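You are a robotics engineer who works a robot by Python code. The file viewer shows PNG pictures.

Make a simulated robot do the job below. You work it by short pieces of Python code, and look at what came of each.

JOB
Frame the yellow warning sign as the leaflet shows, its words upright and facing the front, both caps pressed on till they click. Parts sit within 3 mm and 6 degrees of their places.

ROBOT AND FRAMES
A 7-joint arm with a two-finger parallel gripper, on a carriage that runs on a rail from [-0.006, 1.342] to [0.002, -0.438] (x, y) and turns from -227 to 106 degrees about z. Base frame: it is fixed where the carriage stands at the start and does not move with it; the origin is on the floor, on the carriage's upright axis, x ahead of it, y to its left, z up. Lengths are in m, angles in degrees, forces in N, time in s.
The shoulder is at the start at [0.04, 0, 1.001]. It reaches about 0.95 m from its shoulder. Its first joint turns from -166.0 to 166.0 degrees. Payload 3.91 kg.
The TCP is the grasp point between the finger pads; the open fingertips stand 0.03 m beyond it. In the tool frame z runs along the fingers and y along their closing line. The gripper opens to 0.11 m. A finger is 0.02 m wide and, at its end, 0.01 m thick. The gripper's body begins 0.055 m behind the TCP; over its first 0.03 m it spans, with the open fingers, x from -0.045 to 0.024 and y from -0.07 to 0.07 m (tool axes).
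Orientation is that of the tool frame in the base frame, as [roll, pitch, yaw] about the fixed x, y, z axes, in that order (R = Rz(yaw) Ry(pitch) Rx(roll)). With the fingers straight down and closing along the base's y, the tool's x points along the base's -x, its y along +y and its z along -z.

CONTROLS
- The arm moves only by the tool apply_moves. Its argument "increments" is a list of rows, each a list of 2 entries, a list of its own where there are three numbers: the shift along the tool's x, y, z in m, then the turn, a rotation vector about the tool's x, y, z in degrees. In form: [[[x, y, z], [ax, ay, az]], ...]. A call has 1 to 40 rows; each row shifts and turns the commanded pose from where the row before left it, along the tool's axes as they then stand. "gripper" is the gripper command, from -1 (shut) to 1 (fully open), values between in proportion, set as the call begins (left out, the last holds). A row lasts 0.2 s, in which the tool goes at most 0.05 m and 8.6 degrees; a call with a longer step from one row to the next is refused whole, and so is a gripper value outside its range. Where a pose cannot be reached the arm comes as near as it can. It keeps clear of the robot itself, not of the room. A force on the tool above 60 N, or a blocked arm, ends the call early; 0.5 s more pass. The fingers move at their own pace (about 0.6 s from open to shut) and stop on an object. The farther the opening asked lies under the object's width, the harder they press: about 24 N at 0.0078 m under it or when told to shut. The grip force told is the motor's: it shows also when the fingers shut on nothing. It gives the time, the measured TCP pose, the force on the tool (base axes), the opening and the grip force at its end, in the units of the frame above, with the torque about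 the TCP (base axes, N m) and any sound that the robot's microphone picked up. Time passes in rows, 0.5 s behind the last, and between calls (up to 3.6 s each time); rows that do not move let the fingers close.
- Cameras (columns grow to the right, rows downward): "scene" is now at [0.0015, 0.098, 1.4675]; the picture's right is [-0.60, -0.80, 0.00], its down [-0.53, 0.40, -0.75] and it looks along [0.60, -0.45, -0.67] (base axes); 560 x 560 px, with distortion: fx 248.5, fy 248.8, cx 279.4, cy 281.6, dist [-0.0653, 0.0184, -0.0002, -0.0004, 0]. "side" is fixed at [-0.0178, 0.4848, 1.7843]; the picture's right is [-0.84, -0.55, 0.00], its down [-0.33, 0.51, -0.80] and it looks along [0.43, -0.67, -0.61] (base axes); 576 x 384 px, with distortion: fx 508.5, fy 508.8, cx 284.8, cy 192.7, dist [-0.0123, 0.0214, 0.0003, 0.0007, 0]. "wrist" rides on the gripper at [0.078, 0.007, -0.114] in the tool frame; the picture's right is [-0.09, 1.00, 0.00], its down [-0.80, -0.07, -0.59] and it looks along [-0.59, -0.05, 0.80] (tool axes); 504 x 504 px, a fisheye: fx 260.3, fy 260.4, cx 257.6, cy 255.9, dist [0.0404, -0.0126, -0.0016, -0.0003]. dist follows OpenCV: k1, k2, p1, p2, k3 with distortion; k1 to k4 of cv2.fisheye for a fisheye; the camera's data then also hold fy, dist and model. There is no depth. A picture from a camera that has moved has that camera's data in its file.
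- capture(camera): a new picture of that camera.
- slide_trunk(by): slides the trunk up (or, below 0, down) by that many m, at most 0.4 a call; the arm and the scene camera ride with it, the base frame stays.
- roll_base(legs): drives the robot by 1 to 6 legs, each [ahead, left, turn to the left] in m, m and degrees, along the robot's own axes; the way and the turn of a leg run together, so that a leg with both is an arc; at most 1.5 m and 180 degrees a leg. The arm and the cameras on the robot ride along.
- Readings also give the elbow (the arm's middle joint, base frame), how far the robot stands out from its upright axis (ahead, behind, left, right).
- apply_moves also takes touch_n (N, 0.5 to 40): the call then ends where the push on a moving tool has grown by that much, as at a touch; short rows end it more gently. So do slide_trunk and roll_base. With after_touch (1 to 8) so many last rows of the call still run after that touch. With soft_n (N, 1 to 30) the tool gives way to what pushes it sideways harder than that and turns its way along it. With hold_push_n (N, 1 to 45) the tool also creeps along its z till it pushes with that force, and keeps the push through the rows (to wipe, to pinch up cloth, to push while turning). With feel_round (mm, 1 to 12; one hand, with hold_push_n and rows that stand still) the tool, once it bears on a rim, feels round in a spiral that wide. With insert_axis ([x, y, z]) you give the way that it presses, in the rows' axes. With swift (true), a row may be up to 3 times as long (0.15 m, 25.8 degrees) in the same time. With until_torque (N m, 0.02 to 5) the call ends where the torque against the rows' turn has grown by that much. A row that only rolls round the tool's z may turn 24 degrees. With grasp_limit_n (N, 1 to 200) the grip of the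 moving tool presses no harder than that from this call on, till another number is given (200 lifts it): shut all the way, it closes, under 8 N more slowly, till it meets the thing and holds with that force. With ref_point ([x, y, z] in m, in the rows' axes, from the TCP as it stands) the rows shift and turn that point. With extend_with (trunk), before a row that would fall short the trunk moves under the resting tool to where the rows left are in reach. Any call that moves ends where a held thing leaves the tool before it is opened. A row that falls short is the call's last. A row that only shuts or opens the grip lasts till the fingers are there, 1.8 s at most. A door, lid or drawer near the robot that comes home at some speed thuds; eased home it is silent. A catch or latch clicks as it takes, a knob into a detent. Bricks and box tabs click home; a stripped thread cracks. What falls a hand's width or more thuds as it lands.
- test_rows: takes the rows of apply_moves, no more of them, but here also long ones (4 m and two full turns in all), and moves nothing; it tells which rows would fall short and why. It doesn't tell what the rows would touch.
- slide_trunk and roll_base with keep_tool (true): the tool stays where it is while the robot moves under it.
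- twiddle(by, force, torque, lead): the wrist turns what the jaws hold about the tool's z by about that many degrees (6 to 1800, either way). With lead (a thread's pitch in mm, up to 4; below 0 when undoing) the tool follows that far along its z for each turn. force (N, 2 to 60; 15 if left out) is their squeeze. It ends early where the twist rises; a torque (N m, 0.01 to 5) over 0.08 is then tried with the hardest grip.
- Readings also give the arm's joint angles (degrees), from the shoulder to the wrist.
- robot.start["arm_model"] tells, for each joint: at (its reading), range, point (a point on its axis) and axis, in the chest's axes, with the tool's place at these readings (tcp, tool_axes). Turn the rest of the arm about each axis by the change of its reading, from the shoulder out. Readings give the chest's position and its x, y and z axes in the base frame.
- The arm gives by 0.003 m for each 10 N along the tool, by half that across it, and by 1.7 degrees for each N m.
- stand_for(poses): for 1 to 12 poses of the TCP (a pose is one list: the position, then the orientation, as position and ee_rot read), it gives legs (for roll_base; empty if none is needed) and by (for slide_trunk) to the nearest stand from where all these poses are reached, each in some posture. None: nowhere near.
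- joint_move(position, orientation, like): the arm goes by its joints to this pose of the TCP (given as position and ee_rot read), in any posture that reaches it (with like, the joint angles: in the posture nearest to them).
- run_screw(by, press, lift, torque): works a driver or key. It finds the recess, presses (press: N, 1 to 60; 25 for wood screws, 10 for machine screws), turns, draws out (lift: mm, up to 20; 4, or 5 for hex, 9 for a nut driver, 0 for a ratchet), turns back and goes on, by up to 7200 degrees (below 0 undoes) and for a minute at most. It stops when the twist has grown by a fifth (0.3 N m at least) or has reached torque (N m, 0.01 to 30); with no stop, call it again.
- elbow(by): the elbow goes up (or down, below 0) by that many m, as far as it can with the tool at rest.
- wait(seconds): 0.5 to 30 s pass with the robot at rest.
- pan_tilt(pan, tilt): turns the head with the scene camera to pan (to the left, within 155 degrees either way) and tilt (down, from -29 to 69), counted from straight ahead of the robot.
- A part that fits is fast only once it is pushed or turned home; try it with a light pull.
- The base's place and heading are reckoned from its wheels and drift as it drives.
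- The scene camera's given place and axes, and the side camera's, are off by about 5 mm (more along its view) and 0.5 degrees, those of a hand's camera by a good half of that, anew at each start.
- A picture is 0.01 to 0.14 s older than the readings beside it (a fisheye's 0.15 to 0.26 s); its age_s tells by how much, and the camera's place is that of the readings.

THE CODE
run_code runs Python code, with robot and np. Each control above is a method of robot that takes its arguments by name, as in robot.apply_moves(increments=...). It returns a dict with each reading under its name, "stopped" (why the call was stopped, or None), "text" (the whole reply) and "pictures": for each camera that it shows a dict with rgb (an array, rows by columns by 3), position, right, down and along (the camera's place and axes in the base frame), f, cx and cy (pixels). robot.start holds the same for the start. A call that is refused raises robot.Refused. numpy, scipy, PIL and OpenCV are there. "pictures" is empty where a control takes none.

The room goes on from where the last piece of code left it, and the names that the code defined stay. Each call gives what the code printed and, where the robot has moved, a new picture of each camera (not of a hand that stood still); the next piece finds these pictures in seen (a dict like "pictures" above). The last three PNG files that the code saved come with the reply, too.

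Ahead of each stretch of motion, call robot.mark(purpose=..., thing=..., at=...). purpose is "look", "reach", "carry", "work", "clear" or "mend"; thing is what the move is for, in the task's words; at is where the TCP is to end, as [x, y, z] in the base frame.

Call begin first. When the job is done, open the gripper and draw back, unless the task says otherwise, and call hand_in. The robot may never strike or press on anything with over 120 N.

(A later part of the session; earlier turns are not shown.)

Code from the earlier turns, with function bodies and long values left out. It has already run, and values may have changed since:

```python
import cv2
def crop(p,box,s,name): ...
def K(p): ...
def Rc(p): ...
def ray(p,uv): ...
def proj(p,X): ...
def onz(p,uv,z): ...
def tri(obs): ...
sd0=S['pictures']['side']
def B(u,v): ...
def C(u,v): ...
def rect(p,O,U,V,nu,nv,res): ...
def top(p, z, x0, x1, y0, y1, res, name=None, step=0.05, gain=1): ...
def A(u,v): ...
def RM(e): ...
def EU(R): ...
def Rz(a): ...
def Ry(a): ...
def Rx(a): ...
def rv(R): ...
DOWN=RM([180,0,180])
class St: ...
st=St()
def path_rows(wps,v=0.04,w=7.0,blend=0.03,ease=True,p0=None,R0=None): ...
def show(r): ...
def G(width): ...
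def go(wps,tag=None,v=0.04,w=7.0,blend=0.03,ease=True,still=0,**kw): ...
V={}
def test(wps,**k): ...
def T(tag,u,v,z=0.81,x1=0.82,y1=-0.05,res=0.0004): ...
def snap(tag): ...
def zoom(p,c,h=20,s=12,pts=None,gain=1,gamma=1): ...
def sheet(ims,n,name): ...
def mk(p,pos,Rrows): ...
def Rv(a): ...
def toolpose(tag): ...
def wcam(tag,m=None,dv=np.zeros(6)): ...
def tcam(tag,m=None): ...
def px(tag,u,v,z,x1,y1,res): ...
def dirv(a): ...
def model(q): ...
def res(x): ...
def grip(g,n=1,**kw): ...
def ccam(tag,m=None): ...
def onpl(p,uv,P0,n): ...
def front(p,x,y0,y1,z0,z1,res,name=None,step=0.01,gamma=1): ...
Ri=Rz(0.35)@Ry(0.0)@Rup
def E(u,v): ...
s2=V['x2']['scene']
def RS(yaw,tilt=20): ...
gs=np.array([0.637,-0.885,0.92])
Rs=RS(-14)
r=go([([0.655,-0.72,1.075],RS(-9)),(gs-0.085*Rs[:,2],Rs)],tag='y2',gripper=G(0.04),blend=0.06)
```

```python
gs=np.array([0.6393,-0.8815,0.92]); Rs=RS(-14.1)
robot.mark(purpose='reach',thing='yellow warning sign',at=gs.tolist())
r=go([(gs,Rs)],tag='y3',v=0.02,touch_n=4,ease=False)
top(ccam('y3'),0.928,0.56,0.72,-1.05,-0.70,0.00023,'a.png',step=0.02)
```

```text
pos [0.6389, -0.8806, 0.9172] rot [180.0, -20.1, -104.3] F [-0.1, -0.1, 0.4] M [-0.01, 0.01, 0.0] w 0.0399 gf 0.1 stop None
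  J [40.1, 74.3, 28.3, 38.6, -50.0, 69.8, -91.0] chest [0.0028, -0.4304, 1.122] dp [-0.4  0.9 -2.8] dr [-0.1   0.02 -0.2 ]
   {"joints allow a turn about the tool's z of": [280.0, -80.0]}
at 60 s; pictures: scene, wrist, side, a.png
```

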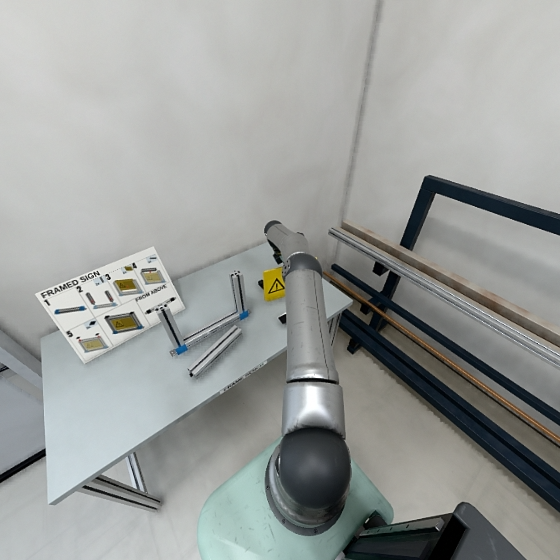

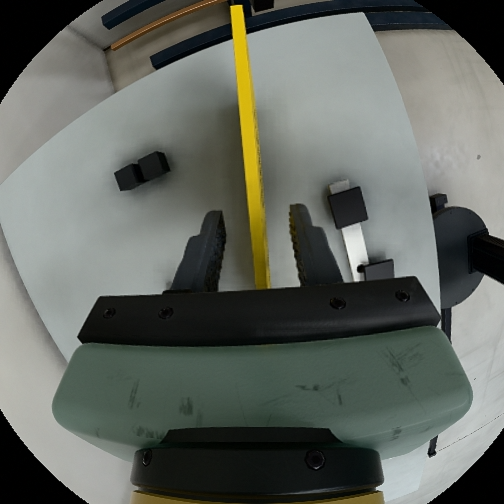

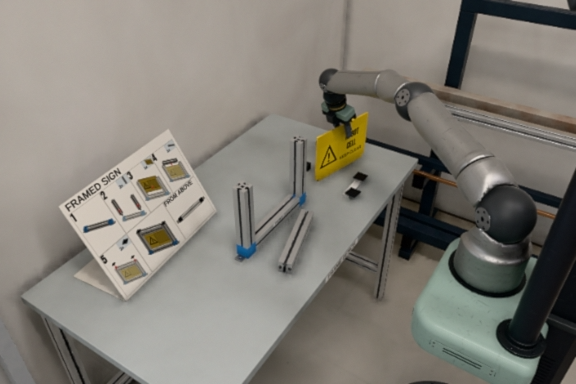

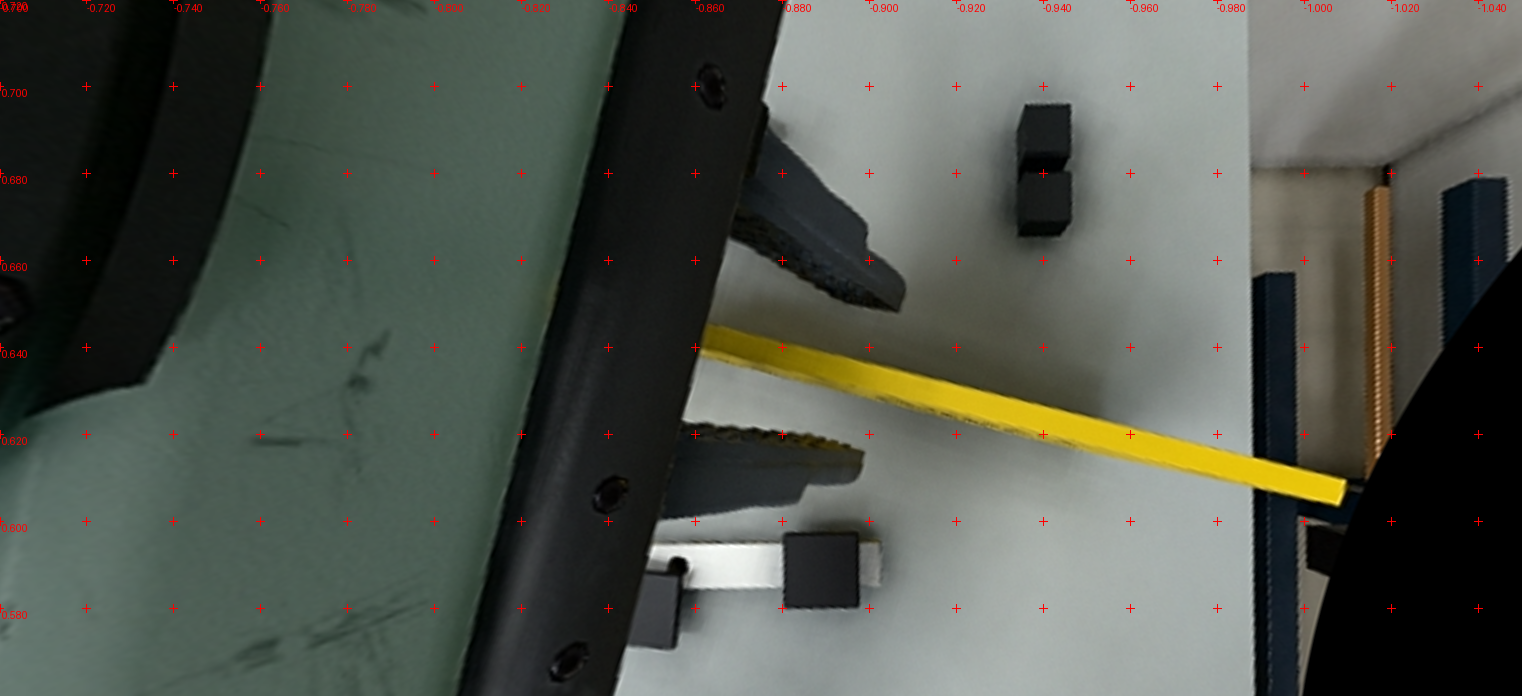

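```python
r=grip(-1); snap('y4')
Rs2=RS(0.45)
wps=[(gs+[0,0,0.05],Rs),([0.648,-0.845,1.198],RS(-9)),([0.6634,-0.494,1.182],Rs2)]
test(wps)
if 0.002<r['gripper_width']<0.008:
    robot.mark(purpose='carry',thing='yellow warning sign',at=[0.6634,-0.494,0.952])
    r=go(wps,tag='y5',v=0.035,blend=0.04)
    top(ccam('y5'),0.99,0.62,0.70,-0.67,-0.32,0.00023,'a.png',step=0.01)
    crop(V['y5']['side'],(200,50,340,270),5,'b.png')
    crop(V['y5']['scene'],(120,170,280,370),6,'c.png')
```

```text
pos [0.6389, -0.8805, 0.9174] rot [180.0, -20.1, -104.3] F [-0.2, 0.0, 1.2] M [0.01, 0.01, 0.01] w 0.0059 gf 23.1 stop None
  J [40.1, 74.3, 28.3, 38.6, -50.1, 69.8, -91.1] chest [0.0027, -0.4304, 1.122] dp [-0.4  1.  -2.6] dr [-0.1   0.02 -0.2 ]
   {'mean force': [0.0, -0.18, 0.11], "joints allow a turn about the tool's z of": [280.0, -80.0]}
would fall short: row 8 (row 8: the arm is stretched; short by 0.024 m and 1.0 degrees; another posture of the arm reaches the last pose; with extend_with the robot looks for a place from which the rows are in reach)
pos [0.6442, -0.8377, 1.1792] rot [179.8, -19.7, -99.1] F [-0.2, -0.8, -2.1] M [0.0, -0.01, -0.02] w 0.0059 gf 24.5 stop None
  J [30.8, 65.5, 24.7, 11.3, -42.1, 97.8, -111.1] chest [0.0042, -0.4301, 1.1241] dp [ -19.2 -343.7   -2.8] dr [ 0.31  0.17 -9.62]
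   {'out of reach, approached as far as the arm can': 'row 9 (row 9: the arm is stretched; short by 0.009 m and 0.0 degrees)', "joints allow a turn about the tool's z of": [280.0, -60.0]}
at 63 s; pictures: scene, wrist, side, a.png, b.png, c.png
```

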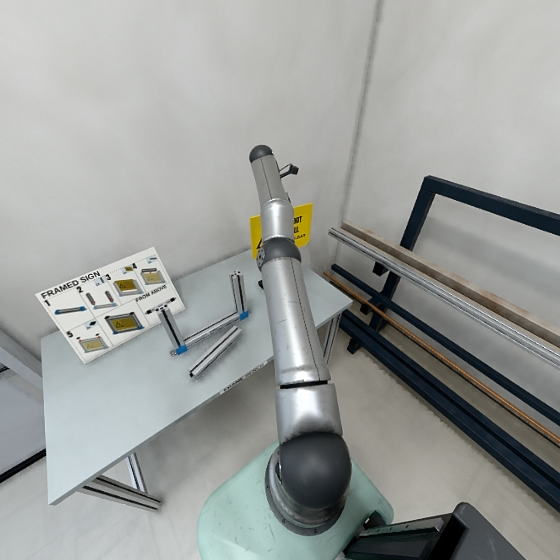

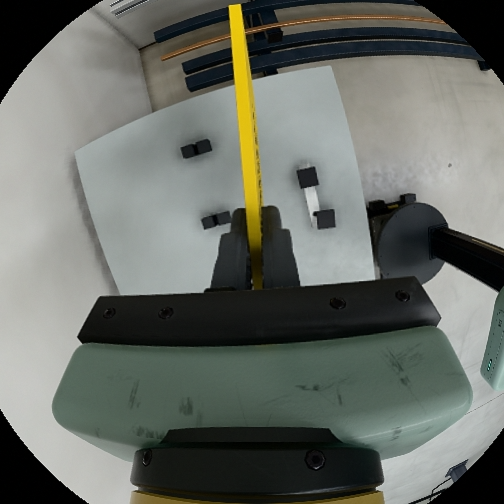

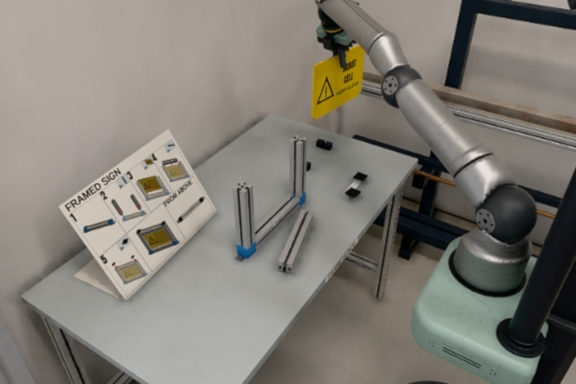

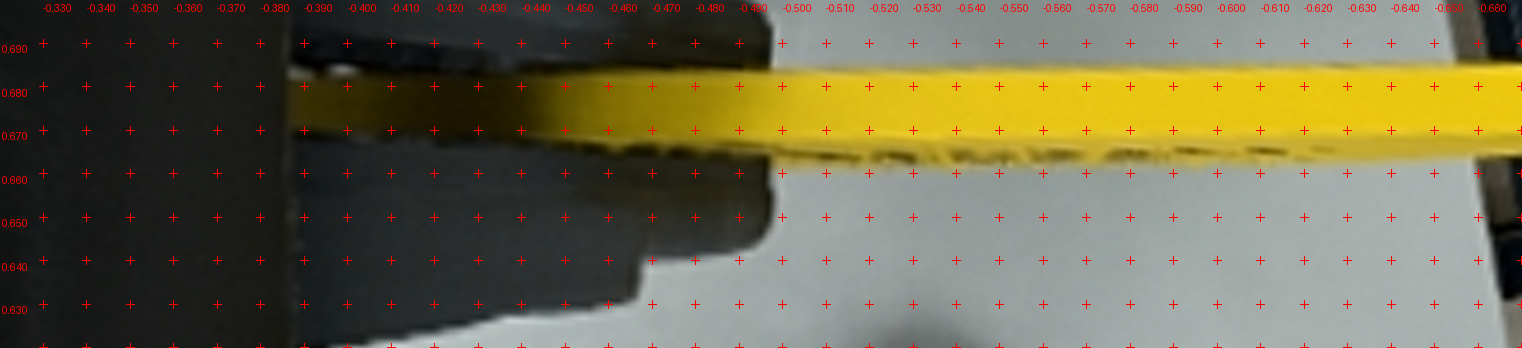

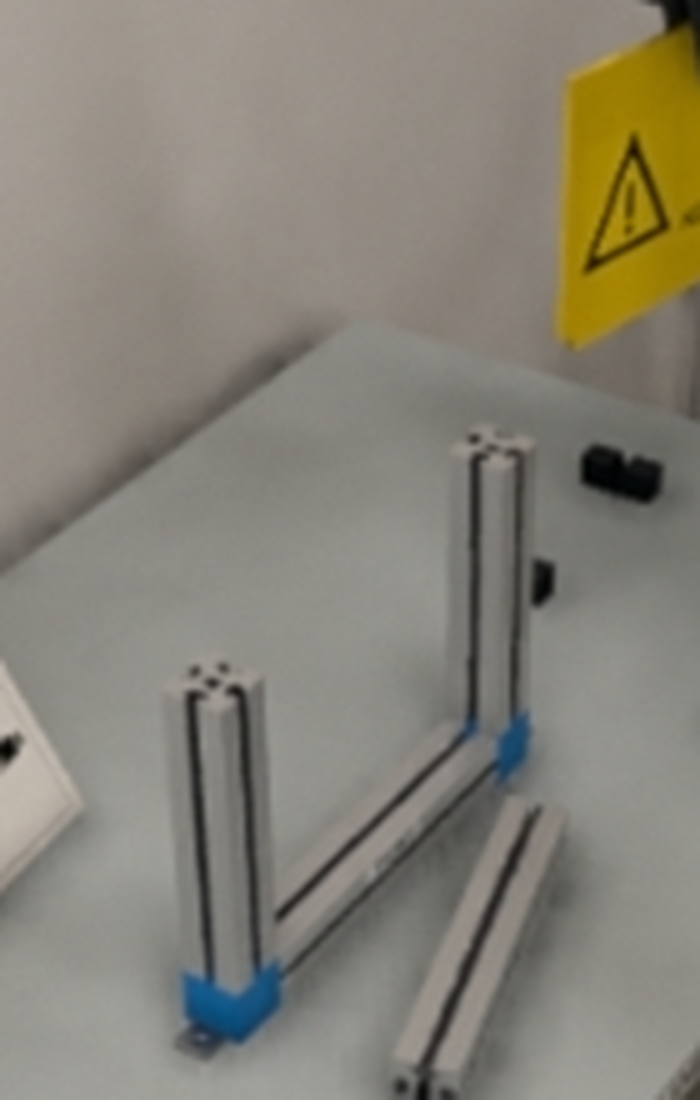

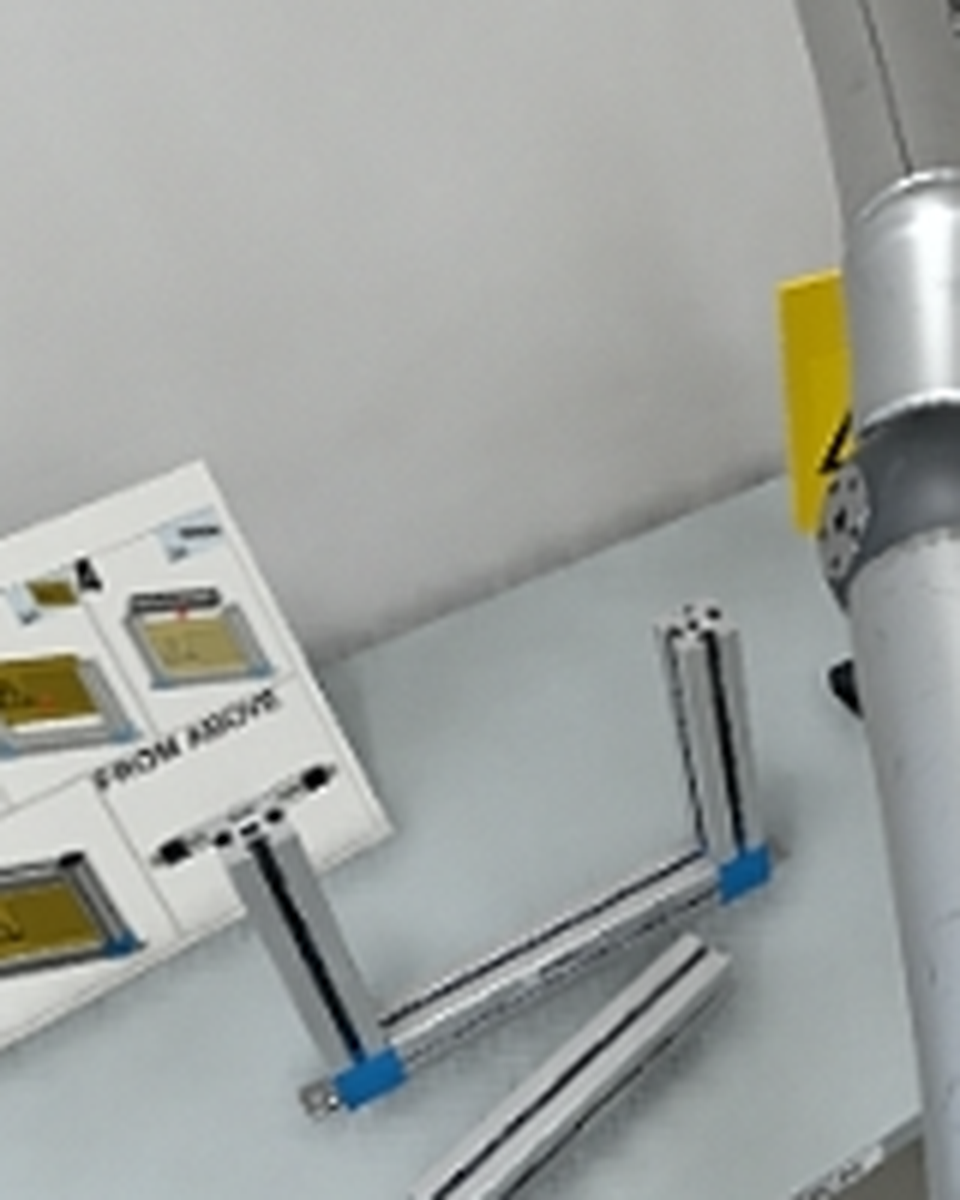

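```python
def test(wps,**k):
    r=robot.test_rows(increments=path_rows(wps,**k)); print(r['text']); return r['text'].startswith('every row is in reach')
st.p,st.R=toolpose('y5'); V['y5']['cp']=st.p.copy(); V['y5']['cR']=st.R.copy()
wps=[([0.638,-0.78,1.193],RS(-7.5)),([0.6634,-0.494,1.182],Rs2)]
if test(wps):
    r=go(wps,tag='y6',v=0.035,blend=0.03)
    top(wcam('y6'),0.99,0.62,0.70,-0.67,-0.45,0.00015,'a.png',step=0.01)
    crop(V['y6']['side'],(200,50,340,270),5,'b.png')
    crop(V['y6']['wrist'],(190,0,320,230),5,'c.png')
```

```text
every row is in reach
pos [0.6654, -0.495, 1.1799] rot [-180.0, -20.2, -89.9] F [-0.5, -0.4, -2.4] M [-0.01, 0.0, -0.01] w 0.0059 gf 24.0 stop None
  J [16.5, 41.0, 33.7, 62.9, -41.4, 86.6, -75.4] chest [0.0022, -0.4306, 1.1241] dp [ 2.  -1.  -2.1] dr [-0.2  -0.   -0.35]
   {"joints allow a turn about the tool's z of": [270.0, -100.0]}
at 66 s; pictures: scene, wrist, side, a.png, b.png, c.png
```

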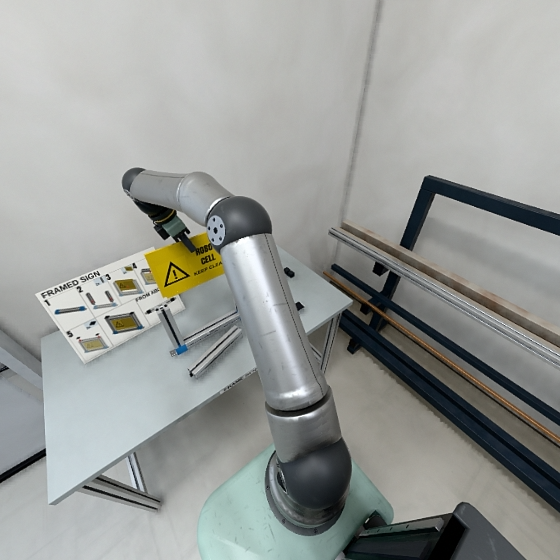

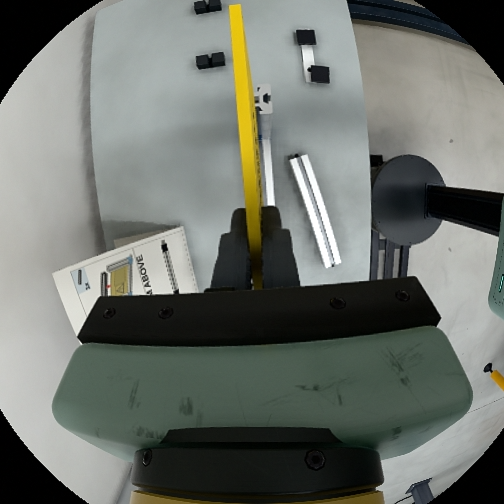

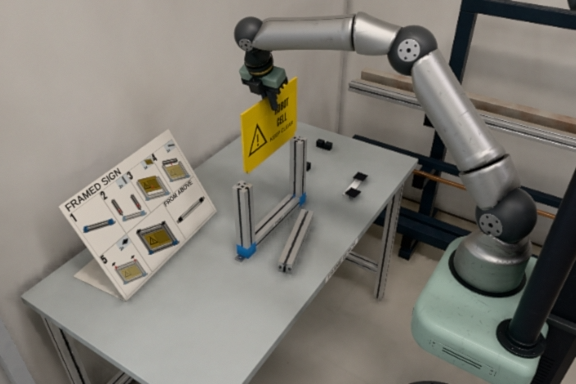

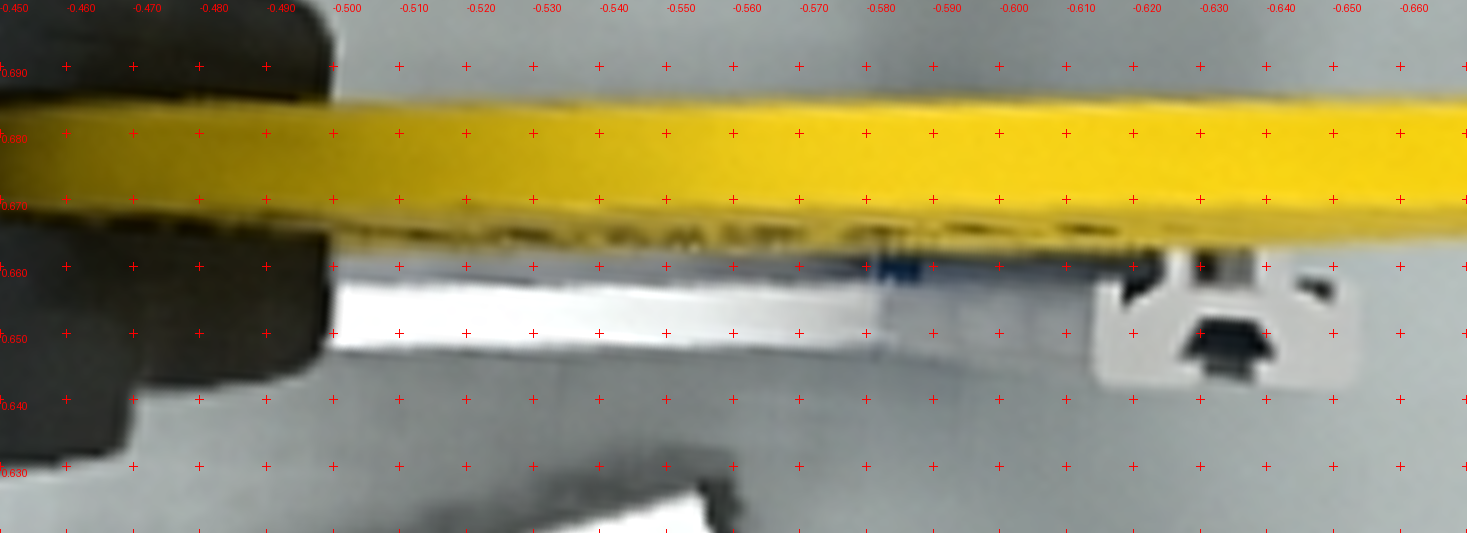

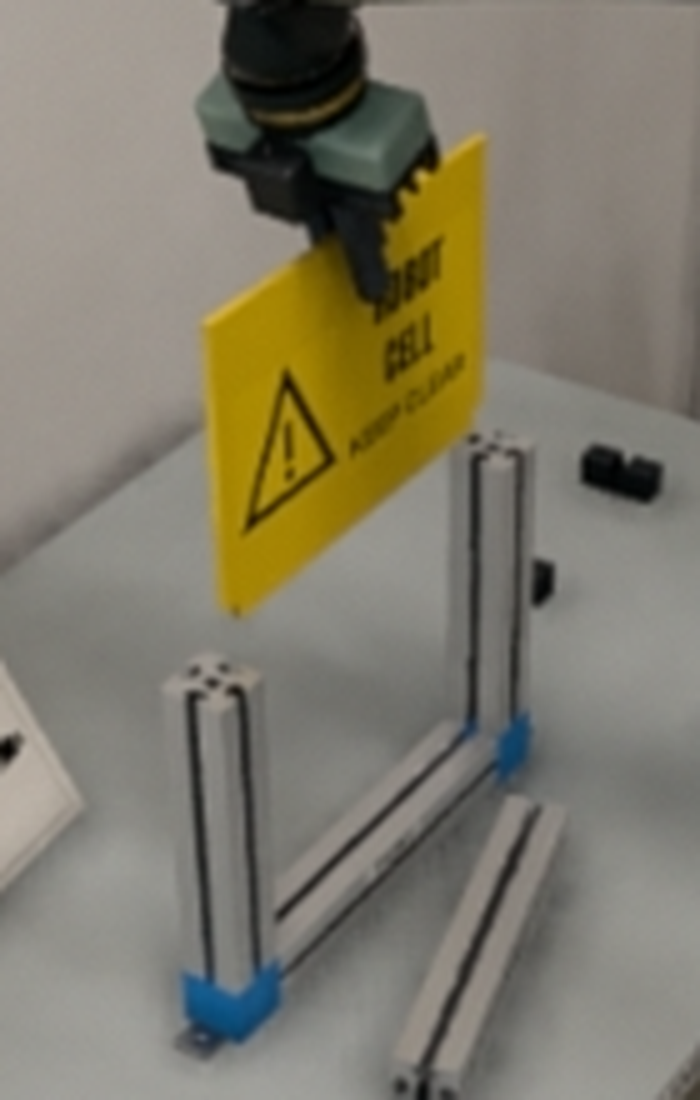

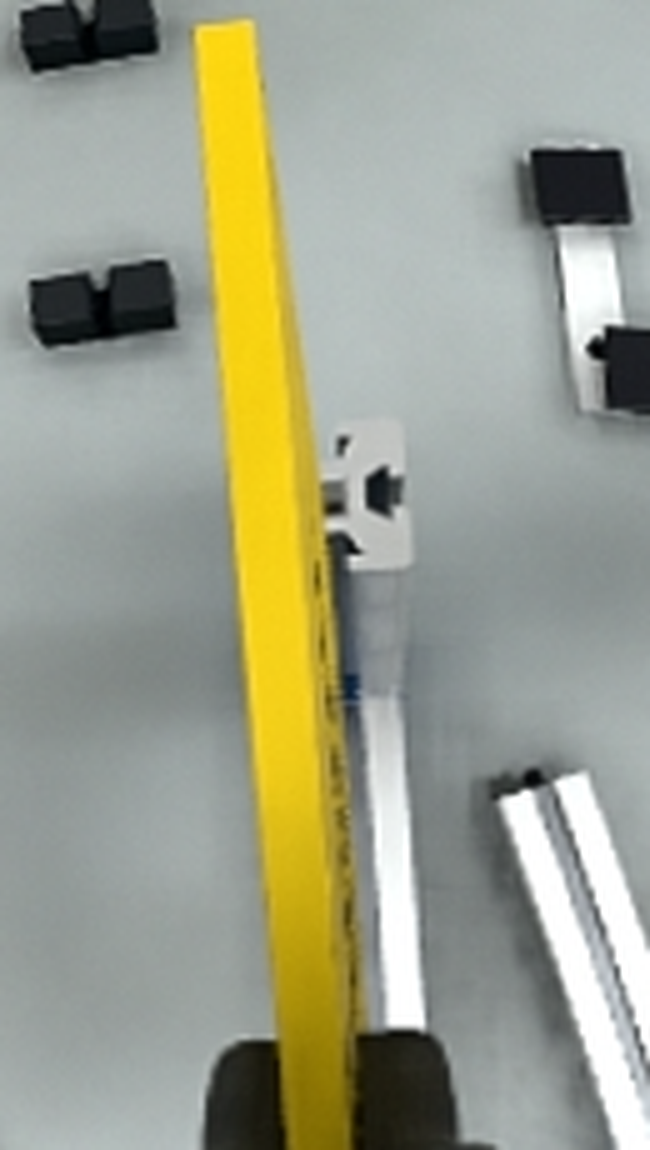

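```python
from scipy.ndimage import map_coordinates
def samp(p,X,ch):
    uv=proj(p,X.reshape(-1,3)); im=p['rgb'].astype(float)@np.array(ch,float)
    return map_coordinates(im,[uv[:,1],uv[:,0]],order=3,mode='nearest').reshape(X.shape[:-1])
LUM=(.3,.59,.11); YEL=(.5,.5,-1)
def edge(p,A,Bp,n,half,sign,ch=LUM,N=40):
    # mean offset (m) of an edge along n from segment A-B
    A,Bp,n=map(lambda a:np.array(a,float),(A,Bp,n)); t=np.linspace(0,1,N); s=np.linspace(-half,half,161)
    X=A[None,None]+t[:,None,None]*(Bp-A)+s[None,:,None]*n
    pr=samp(p,X,ch).mean(0); g=np.gradient(pr)*sign; i=np.argmax(g)
    a=i;b=i
    while a>0 and g[a-1]>0.3*g[i]: a-=1
    while b<len(g)-1 and g[b+1]>0.3*g[i]: b+=1
    w=g[a:b+1]-0.3*g[i]
    return float((s[a:b+1]*w).sum()/w.sum())
c=wcam('y6'); pt,Rt=toolpose('y6'); print(pt,EU(Rt),c['position'])
ex=[1,0,0];ey=[0,1,0]
zt=pt[2]+0.008; zb=zt-0.178
for y in (-0.51,-0.54,-0.57,-0.60):
    print(y,'top back',round(0.668+edge(c,[.668,y+.01,zt],[.668,y-.01,zt],ex,.003,-1,YEL),4),'bot front',round(.662+edge(c,[.662,y+.01,zb],[.662,y-.01,zb],ex,.004,1,YEL),4))
for y in (-0.50,-0.53,-0.56,-0.59):
    print(y,'base lip',round(.658+edge(c,[.658,y+.012,.79],[.658,y-.012,.79],ex,.005,-1),4),'base front',round(.642+edge(c,[.642,y+.012,.79],[.642,y-.012,.79],ex,.005,1),4))
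print('post front',.642+edge(c,[.642,-.617,.99],[.642,-.628,.99],ex,.004,1),'inner',-.614+edge(c,[.645,-.614,.99],[.655,-.614,.99],ey,.004,-1),'floor',-.624+edge(c,[.659,-.624,.99],[.661,-.624,.99],ey,.003,-1))
print('sign end',-.627+edge(c,[.664,-.627,zt],[.667,-.627,zt],ey,.004,1,YEL))
for t in ('y2','y3','y4'):
    cc=ccam(t); d=dirv(75.9); n=dirv(-14.1); P0=np.array([.607,-1.009,.928]); print(t,edge(cc,P0-.0015*n,P0+.0015*n,d,.004,1,YEL))
# top rail direction as yaw reference
for t,cc in (('y1',ccam('y1')),('y6',c),('x1',ccam('x1')),('w2',wcam('w2'))):
    d=dirv(106);n=dirv(16);P0=np.array([.5561,-.4616,.789])-0.019*n
    ss=np.linspace(-.10,.09,8); e=[edge(cc,P0+(s-.012)*d,P0+(s+.012)*d,n,.008,1) for s in ss]; print(t,np.round(np.array(e)*1000,1),-np.degrees(np.polyfit(ss,e,1)[0]))
c1=ccam('y1')
for y in (-0.40,-0.45,-0.50,-0.53,-0.56,-0.59):
    print(y,'y1 base lip',round(.659+edge(c1,[.659,y+.012,.79],[.659,y-.012,.79],ex,.005,-1),4))
sheet([top(c1,0.99,0.635,0.695,-0.385,-0.325,0.0001,step=0.01),top(c1,0.99,0.635,0.695,-0.665,-0.605,0.0001,step=0.01)],2,'a.png')
front(V['y6']['scene'],0.668,-0.55,-0.30,0.76,1.22,0.0004,'b.png',step=0.02)
```

```text
[ 0.6643 -0.4951  1.1799] [-179.985   -20.278   -89.8651] [ 0.6566 -0.5291  1.3128]
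-0.51 top back 0.6674 bot front 0.6617
-0.54 top back 0.6674 bot front 0.6619
-0.57 top back 0.6675 bot front 0.6618
-0.6 top back 0.6676 bot front 0.6618
-0.5 base lip 0.6574 base front 0.6426
-0.53 base lip 0.6571 base front 0.6426
-0.56 base lip 0.657 base front 0.6429
-0.59 base lip 0.6574 base front 0.6427
post front 0.6419287026738157 inner -0.6141266798390198 floor -0.6248770460621991
sign end -0.6276841214661486
y2 -0.000503505647104276
y3 -0.00016176011433066245
y4 -0.0006517933578246586
y1 [1.2 1.4 1.6 1.6 1.4 1.2 1.1 1. ] 0.1263552138288782
y6 [1.2 1.  0.9 0.8 0.7 0.7 0.8 0.8] 0.11873525906863129
x1 [2.5 1.8 1.3 1.3 1.7 1.5 0.9 0.6] 0.4255217545167095
w2 [-0.  -0.4 -0.4 -0.3  0.2  0.7  0.9  1. ] -0.4377421701892032
-0.4 y1 base lip 0.6582
-0.45 y1 base lip 0.6582
-0.5 y1 base lip 0.6591
-0.53 y1 base lip 0.6594
-0.56 y1 base lip 0.6597
-0.59 y1 base lip 0.6601
at 66 s; pictures: a.png, b.png
```

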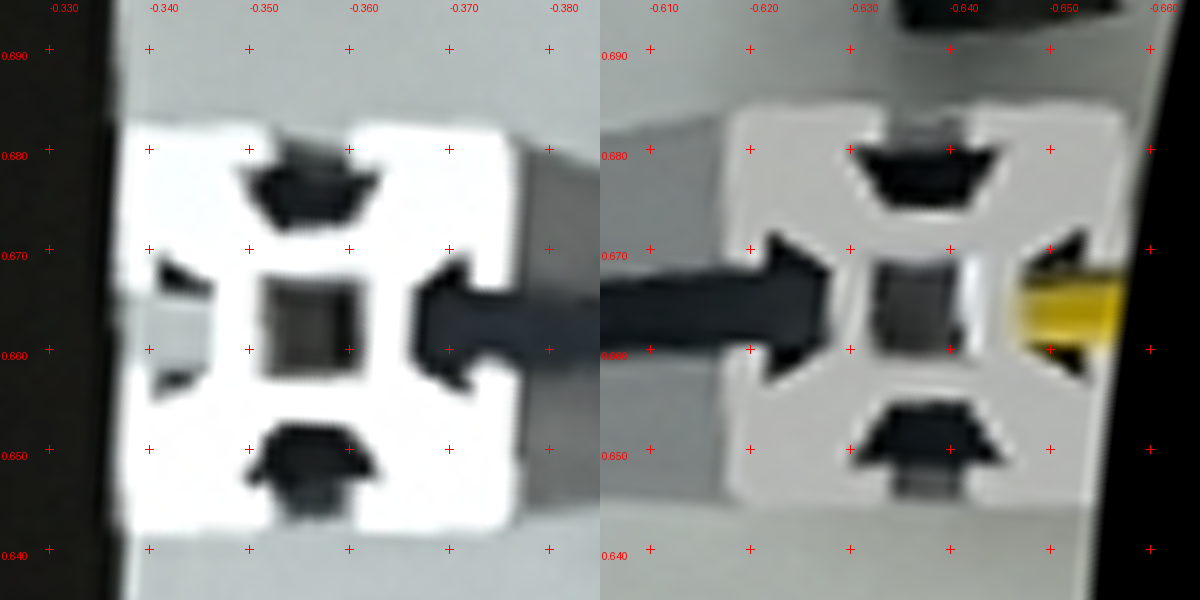

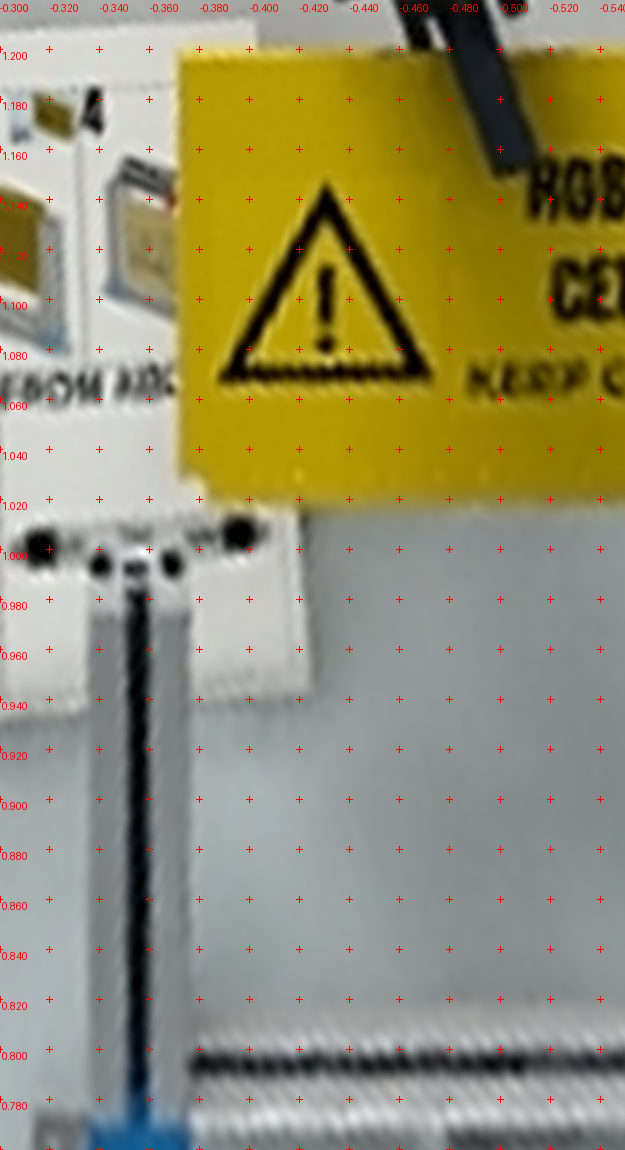

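```python
def tabyaw(cc,ys=np.linspace(-0.80,-0.42,9)):
    out=[]
    for x0,sg in ((0.417,1),(1.07,-1)):
        e=[edge(cc,[x0,y+.02,.749],[x0,y-.02,.749],ex,.025,sg,ch=(-1,.5,.5)) for y in ys]
        out.append((np.round(np.array(e)*1000,1),round(-np.degrees(np.polyfit(ys,e,1)[0]),2)))
    e=[edge(cc,[.417,y+.02,.749],[.417,y-.02,.749],ex,.012,1) for y in ys]
    out.append((np.round(np.array(e)*1000,1),round(-np.degrees(np.polyfit(ys,e,1)[0]),2)))
    return out
for t,cc in (('y1',c1),('y6',c)):
    for a in tabyaw(cc): print(t,a)
a=top(c1,0.77,0.40,0.90,-0.86,-0.34,0.0007,step=0.05);b=top(c,0.77,0.40,0.90,-0.86,-0.34,0.0007,step=0.05); sheet([a,b],2,'a.png')
def shift(ca,cb,z,x0,x1,y0,y1,res=0.0003):
    A_=np.array(top(ca,z,x0,x1,y0,y1,res,step=0).convert('L'),np.float32);B_=np.array(top(cb,z,x0-.009,x1+.009,y0-.009,y1+.009,res,step=0).convert('L'),np.float32)
    m=cv2.matchTemplate(B_,A_,cv2.TM_CCOEFF_NORMED); j,i=np.unravel_index(m.argmax(),m.shape)
    return round((.009-j*res)*1000,1),round((.009-i*res)*1000,1),round(float(m.max()),2)
print('cap',shift(c1,c,.765,.50,.565,-.785,-.73)); print('foot',shift(c1,c,.765,.70,.79,-.83,-.77));print('railR',shift(c1,c,.79,.56,.62,-.595,-.55));print('railL',shift(c1,c,.79,.505,.55,-.42,-.385));print('leaf',shift(c1,c,.76,.82,.89,-.47,-.40))
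```

```text
y1 (array([8.4, 8.1, 8.2, 7.8, 7.3, 7.3, 6.3, 7.5, 6.8]), np.float64(0.25))
y1 (array([6.8, 6. , 5.4, 4.7, 4.6, 3.6, 3.2, 3. , 5.4]), np.float64(0.41))
y1 (array([8.5, 8.3, 7.9, 4. , 8. , 7.4, 6.8, 6.8, 6.5]), np.float64(0.23))
y6 (array([8.2, 8.1, 8. , 7.4, 7.1, 6.3, 7.2, 9.2, 6.6]), np.float64(0.11))
y6 (array([ 0.3,  1. ,  0.2,  0.5,  0.4,  0.1, -0.3,  0.5,  1.7]), np.float64(-0.06))
y6 (array([8.2, 8.1, 9. , 7.6, 7.4, 6.6, 6.5, 6.7, 6.3]), np.float64(0.36))
cap (np.float64(-1.5), np.float64(5.7), 0.96)
foot (np.float64(-3.3), np.float64(3.0), 0.92)
railR (np.float64(-1.5), np.float64(3.3), 0.91)
railL (np.float64(-2.7), np.float64(9.0), 0.94)
leaf (np.float64(-2.4), np.float64(5.4), 0.92)
at 66 s; pictures: a.png
```

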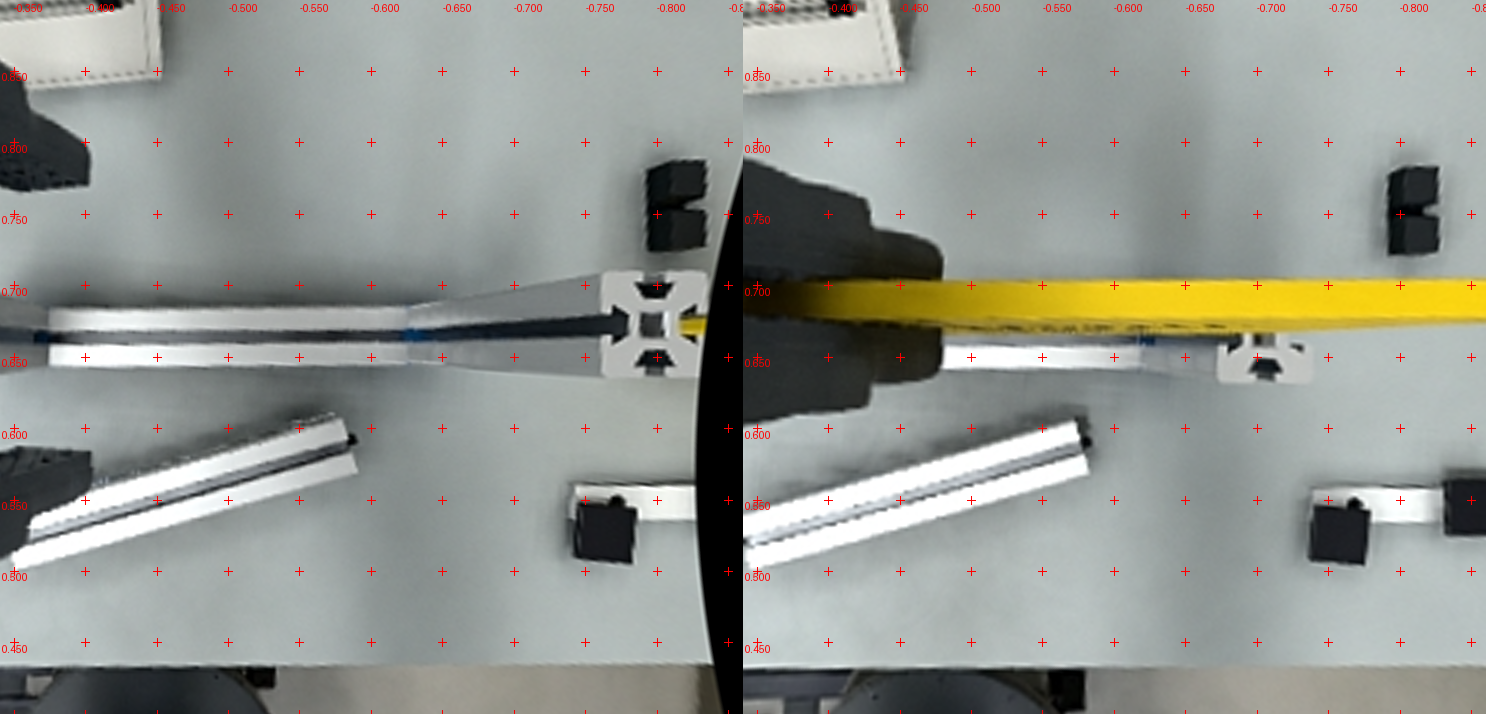

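```python
Rs3=RS(0.57,19.8)
r=go([(st.p+[-0.0032,0.005,-0.023],Rs3)],tag='y7',v=0.012)
def signcheck(tag):
    c=wcam(tag); pt,Rt=toolpose(tag); print(pt,EU(Rt))
    zt=pt[2]+0.008; zb=zt-0.178
    for y in (-0.51,-0.54,-0.57,-0.60):
        print(y,'top back',round(0.665+edge(c,[.665,y+.01,zt],[.665,y-.01,zt],ex,.003,-1,YEL),4),'bot front',round(.659+edge(c,[.659,y+.01,zb],[.659,y-.01,zb],ex,.004,1,YEL),4))
    print('post front',.642+edge(c,[.642,-.619,.99],[.642,-.628,.99],ex,.004,1),'inner',-.614+edge(c,[.645,-.614,.99],[.655,-.614,.99],ey,.004,-1))
    print('sign end',-.622+edge(c,[.661,-.622,zt],[.663,-.622,zt],ey,.004,1,YEL))
    top(c,0.99,0.62,0.70,-0.67,-0.45,0.00015,'a.png',step=0.01)
    front(V[tag]['scene'],0.668,-0.45,-0.30,0.9,1.1,0.00025,'b.png',step=0.02)
    crop(V[tag]['side'],(225,110,320,210),10,'c.png')
signcheck('y7')
```

```text
pos [0.6624, -0.489, 1.1574] rot [-180.0, -20.2, -89.9] F [-0.4, -0.8, -2.4] M [0.02, 0.01, -0.01] w 0.0059 gf 23.7 stop None
  J [16.6, 41.0, 33.3, 66.7, -41.5, 83.4, -73.2] chest [0.0021, -0.4305, 1.1241] dp [ 2.2  0.  -1.6] dr [-0.4  -0.   -0.47]
   {"joints allow a turn about the tool's z of": [290.0, -100.0]}
[ 0.662  -0.4897  1.1573] [-179.9264  -20.2868  -89.8555]
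-0.51 top back 0.665 bot front 0.6595
-0.54 top back 0.6651 bot front 0.6597
-0.57 top back 0.6652 bot front 0.6597
-0.6 top back 0.6653 bot front 0.6598
post front 0.6420325891984845 inner -0.6145668937107038
sign end -0.6222425643199467
at 67 s; pictures: scene, wrist, side, a.png, b.png, c.png
```

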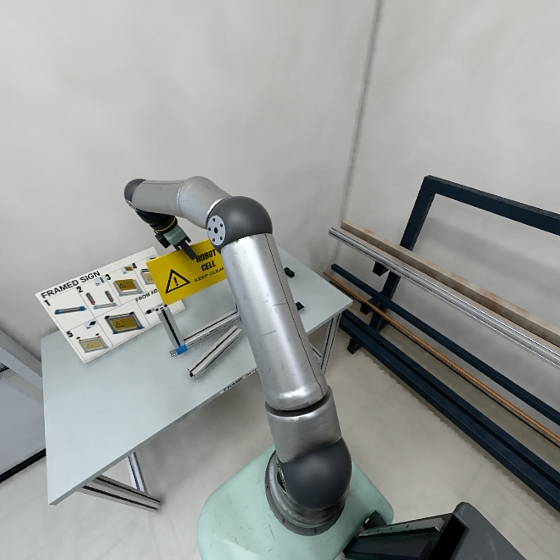

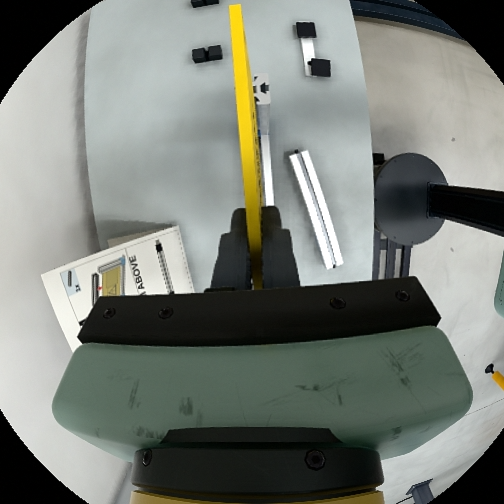

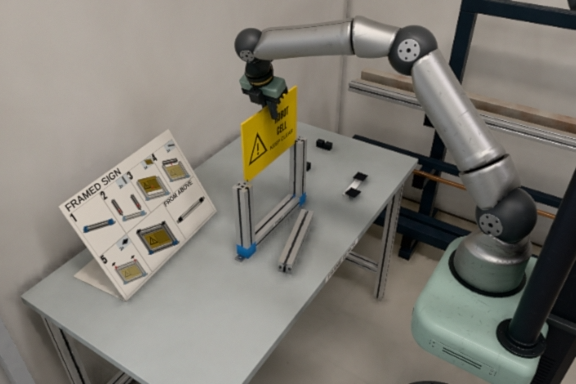

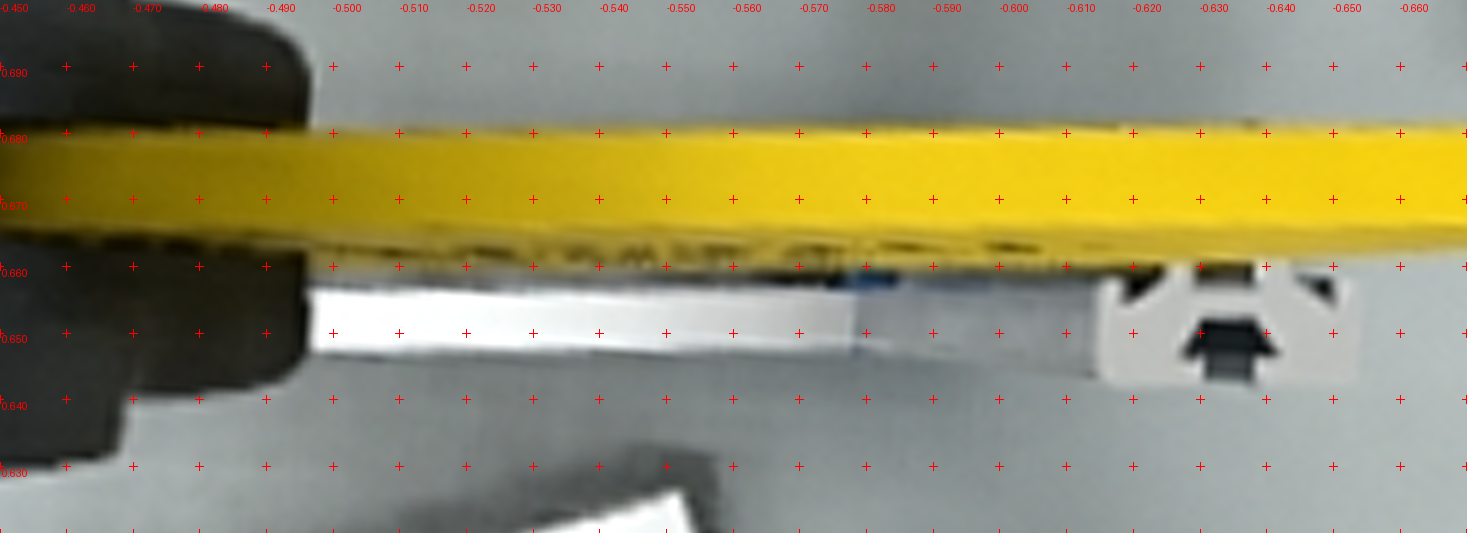

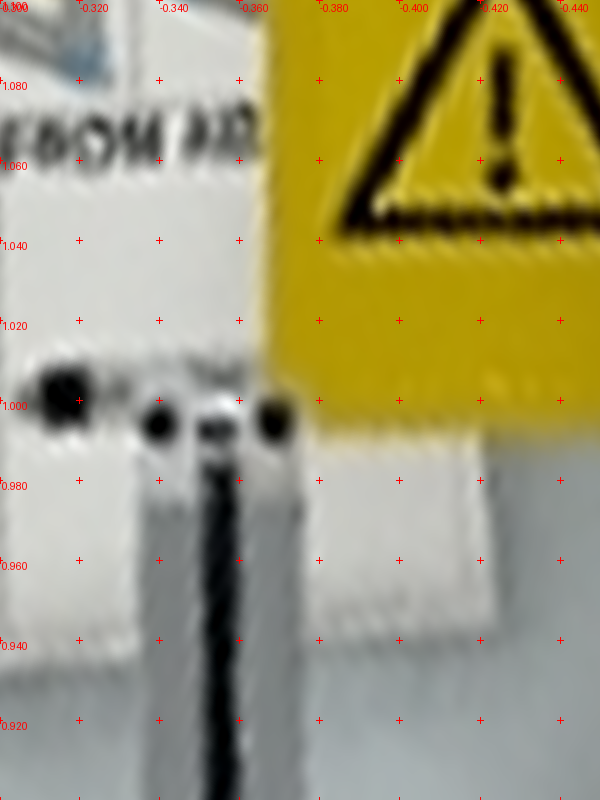

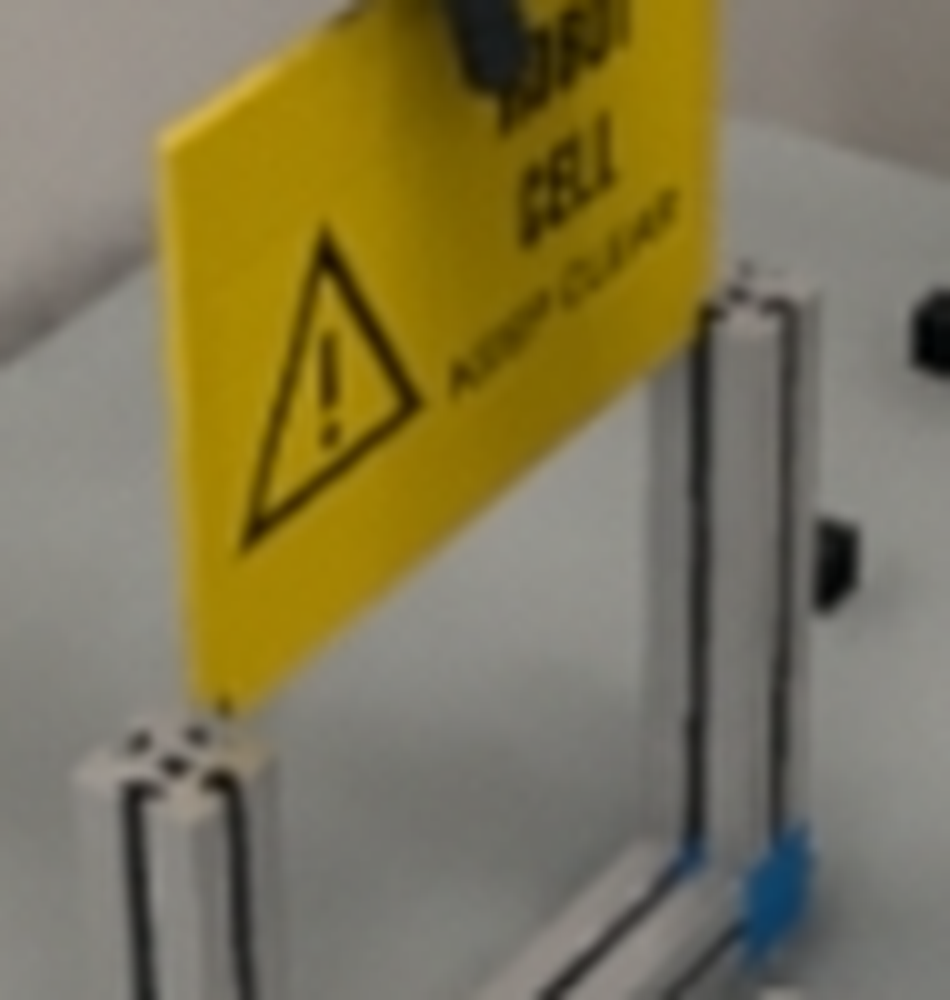

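```python
r=go([(st.p+[-0.0006,0,-0.003],Rs3),(st.p+[-0.0006,0,-0.03],Rs3)],tag='y8',v=0.003,blend=0.001,ease=False,touch_n=4)
signcheck('y8')
```

```text
pos [0.6616, -0.4898, 1.1263] rot [-180.0, -20.2, -89.9] F [0.7, -0.5, -1.7] M [0.01, 0.0, 0.04] w 0.0059 gf 24.6 stop None
  J [16.8, 41.9, 32.6, 70.0, -41.9, 79.8, -71.3] chest [0.0021, -0.4305, 1.1241] dp [ 2.  -0.8 -2.7] dr [-0.4  -0.   -0.47]
   {"joints allow a turn about the tool's z of": [300.0, -110.0]}
[ 0.6614 -0.4903  1.1263] [-179.9725  -20.2423  -89.8689]
-0.51 top back 0.6645 bot front 0.6588
-0.54 top back 0.6646 bot front 0.659
-0.57 top back 0.6647 bot front 0.6588
-0.6 top back 0.6647 bot front 0.6591
post front 0.6420454278971346 inner -0.6147782963256632
sign end -0.6228078653268455
at 70 s; pictures: scene, wrist, side, a.png, b.png, c.png
```

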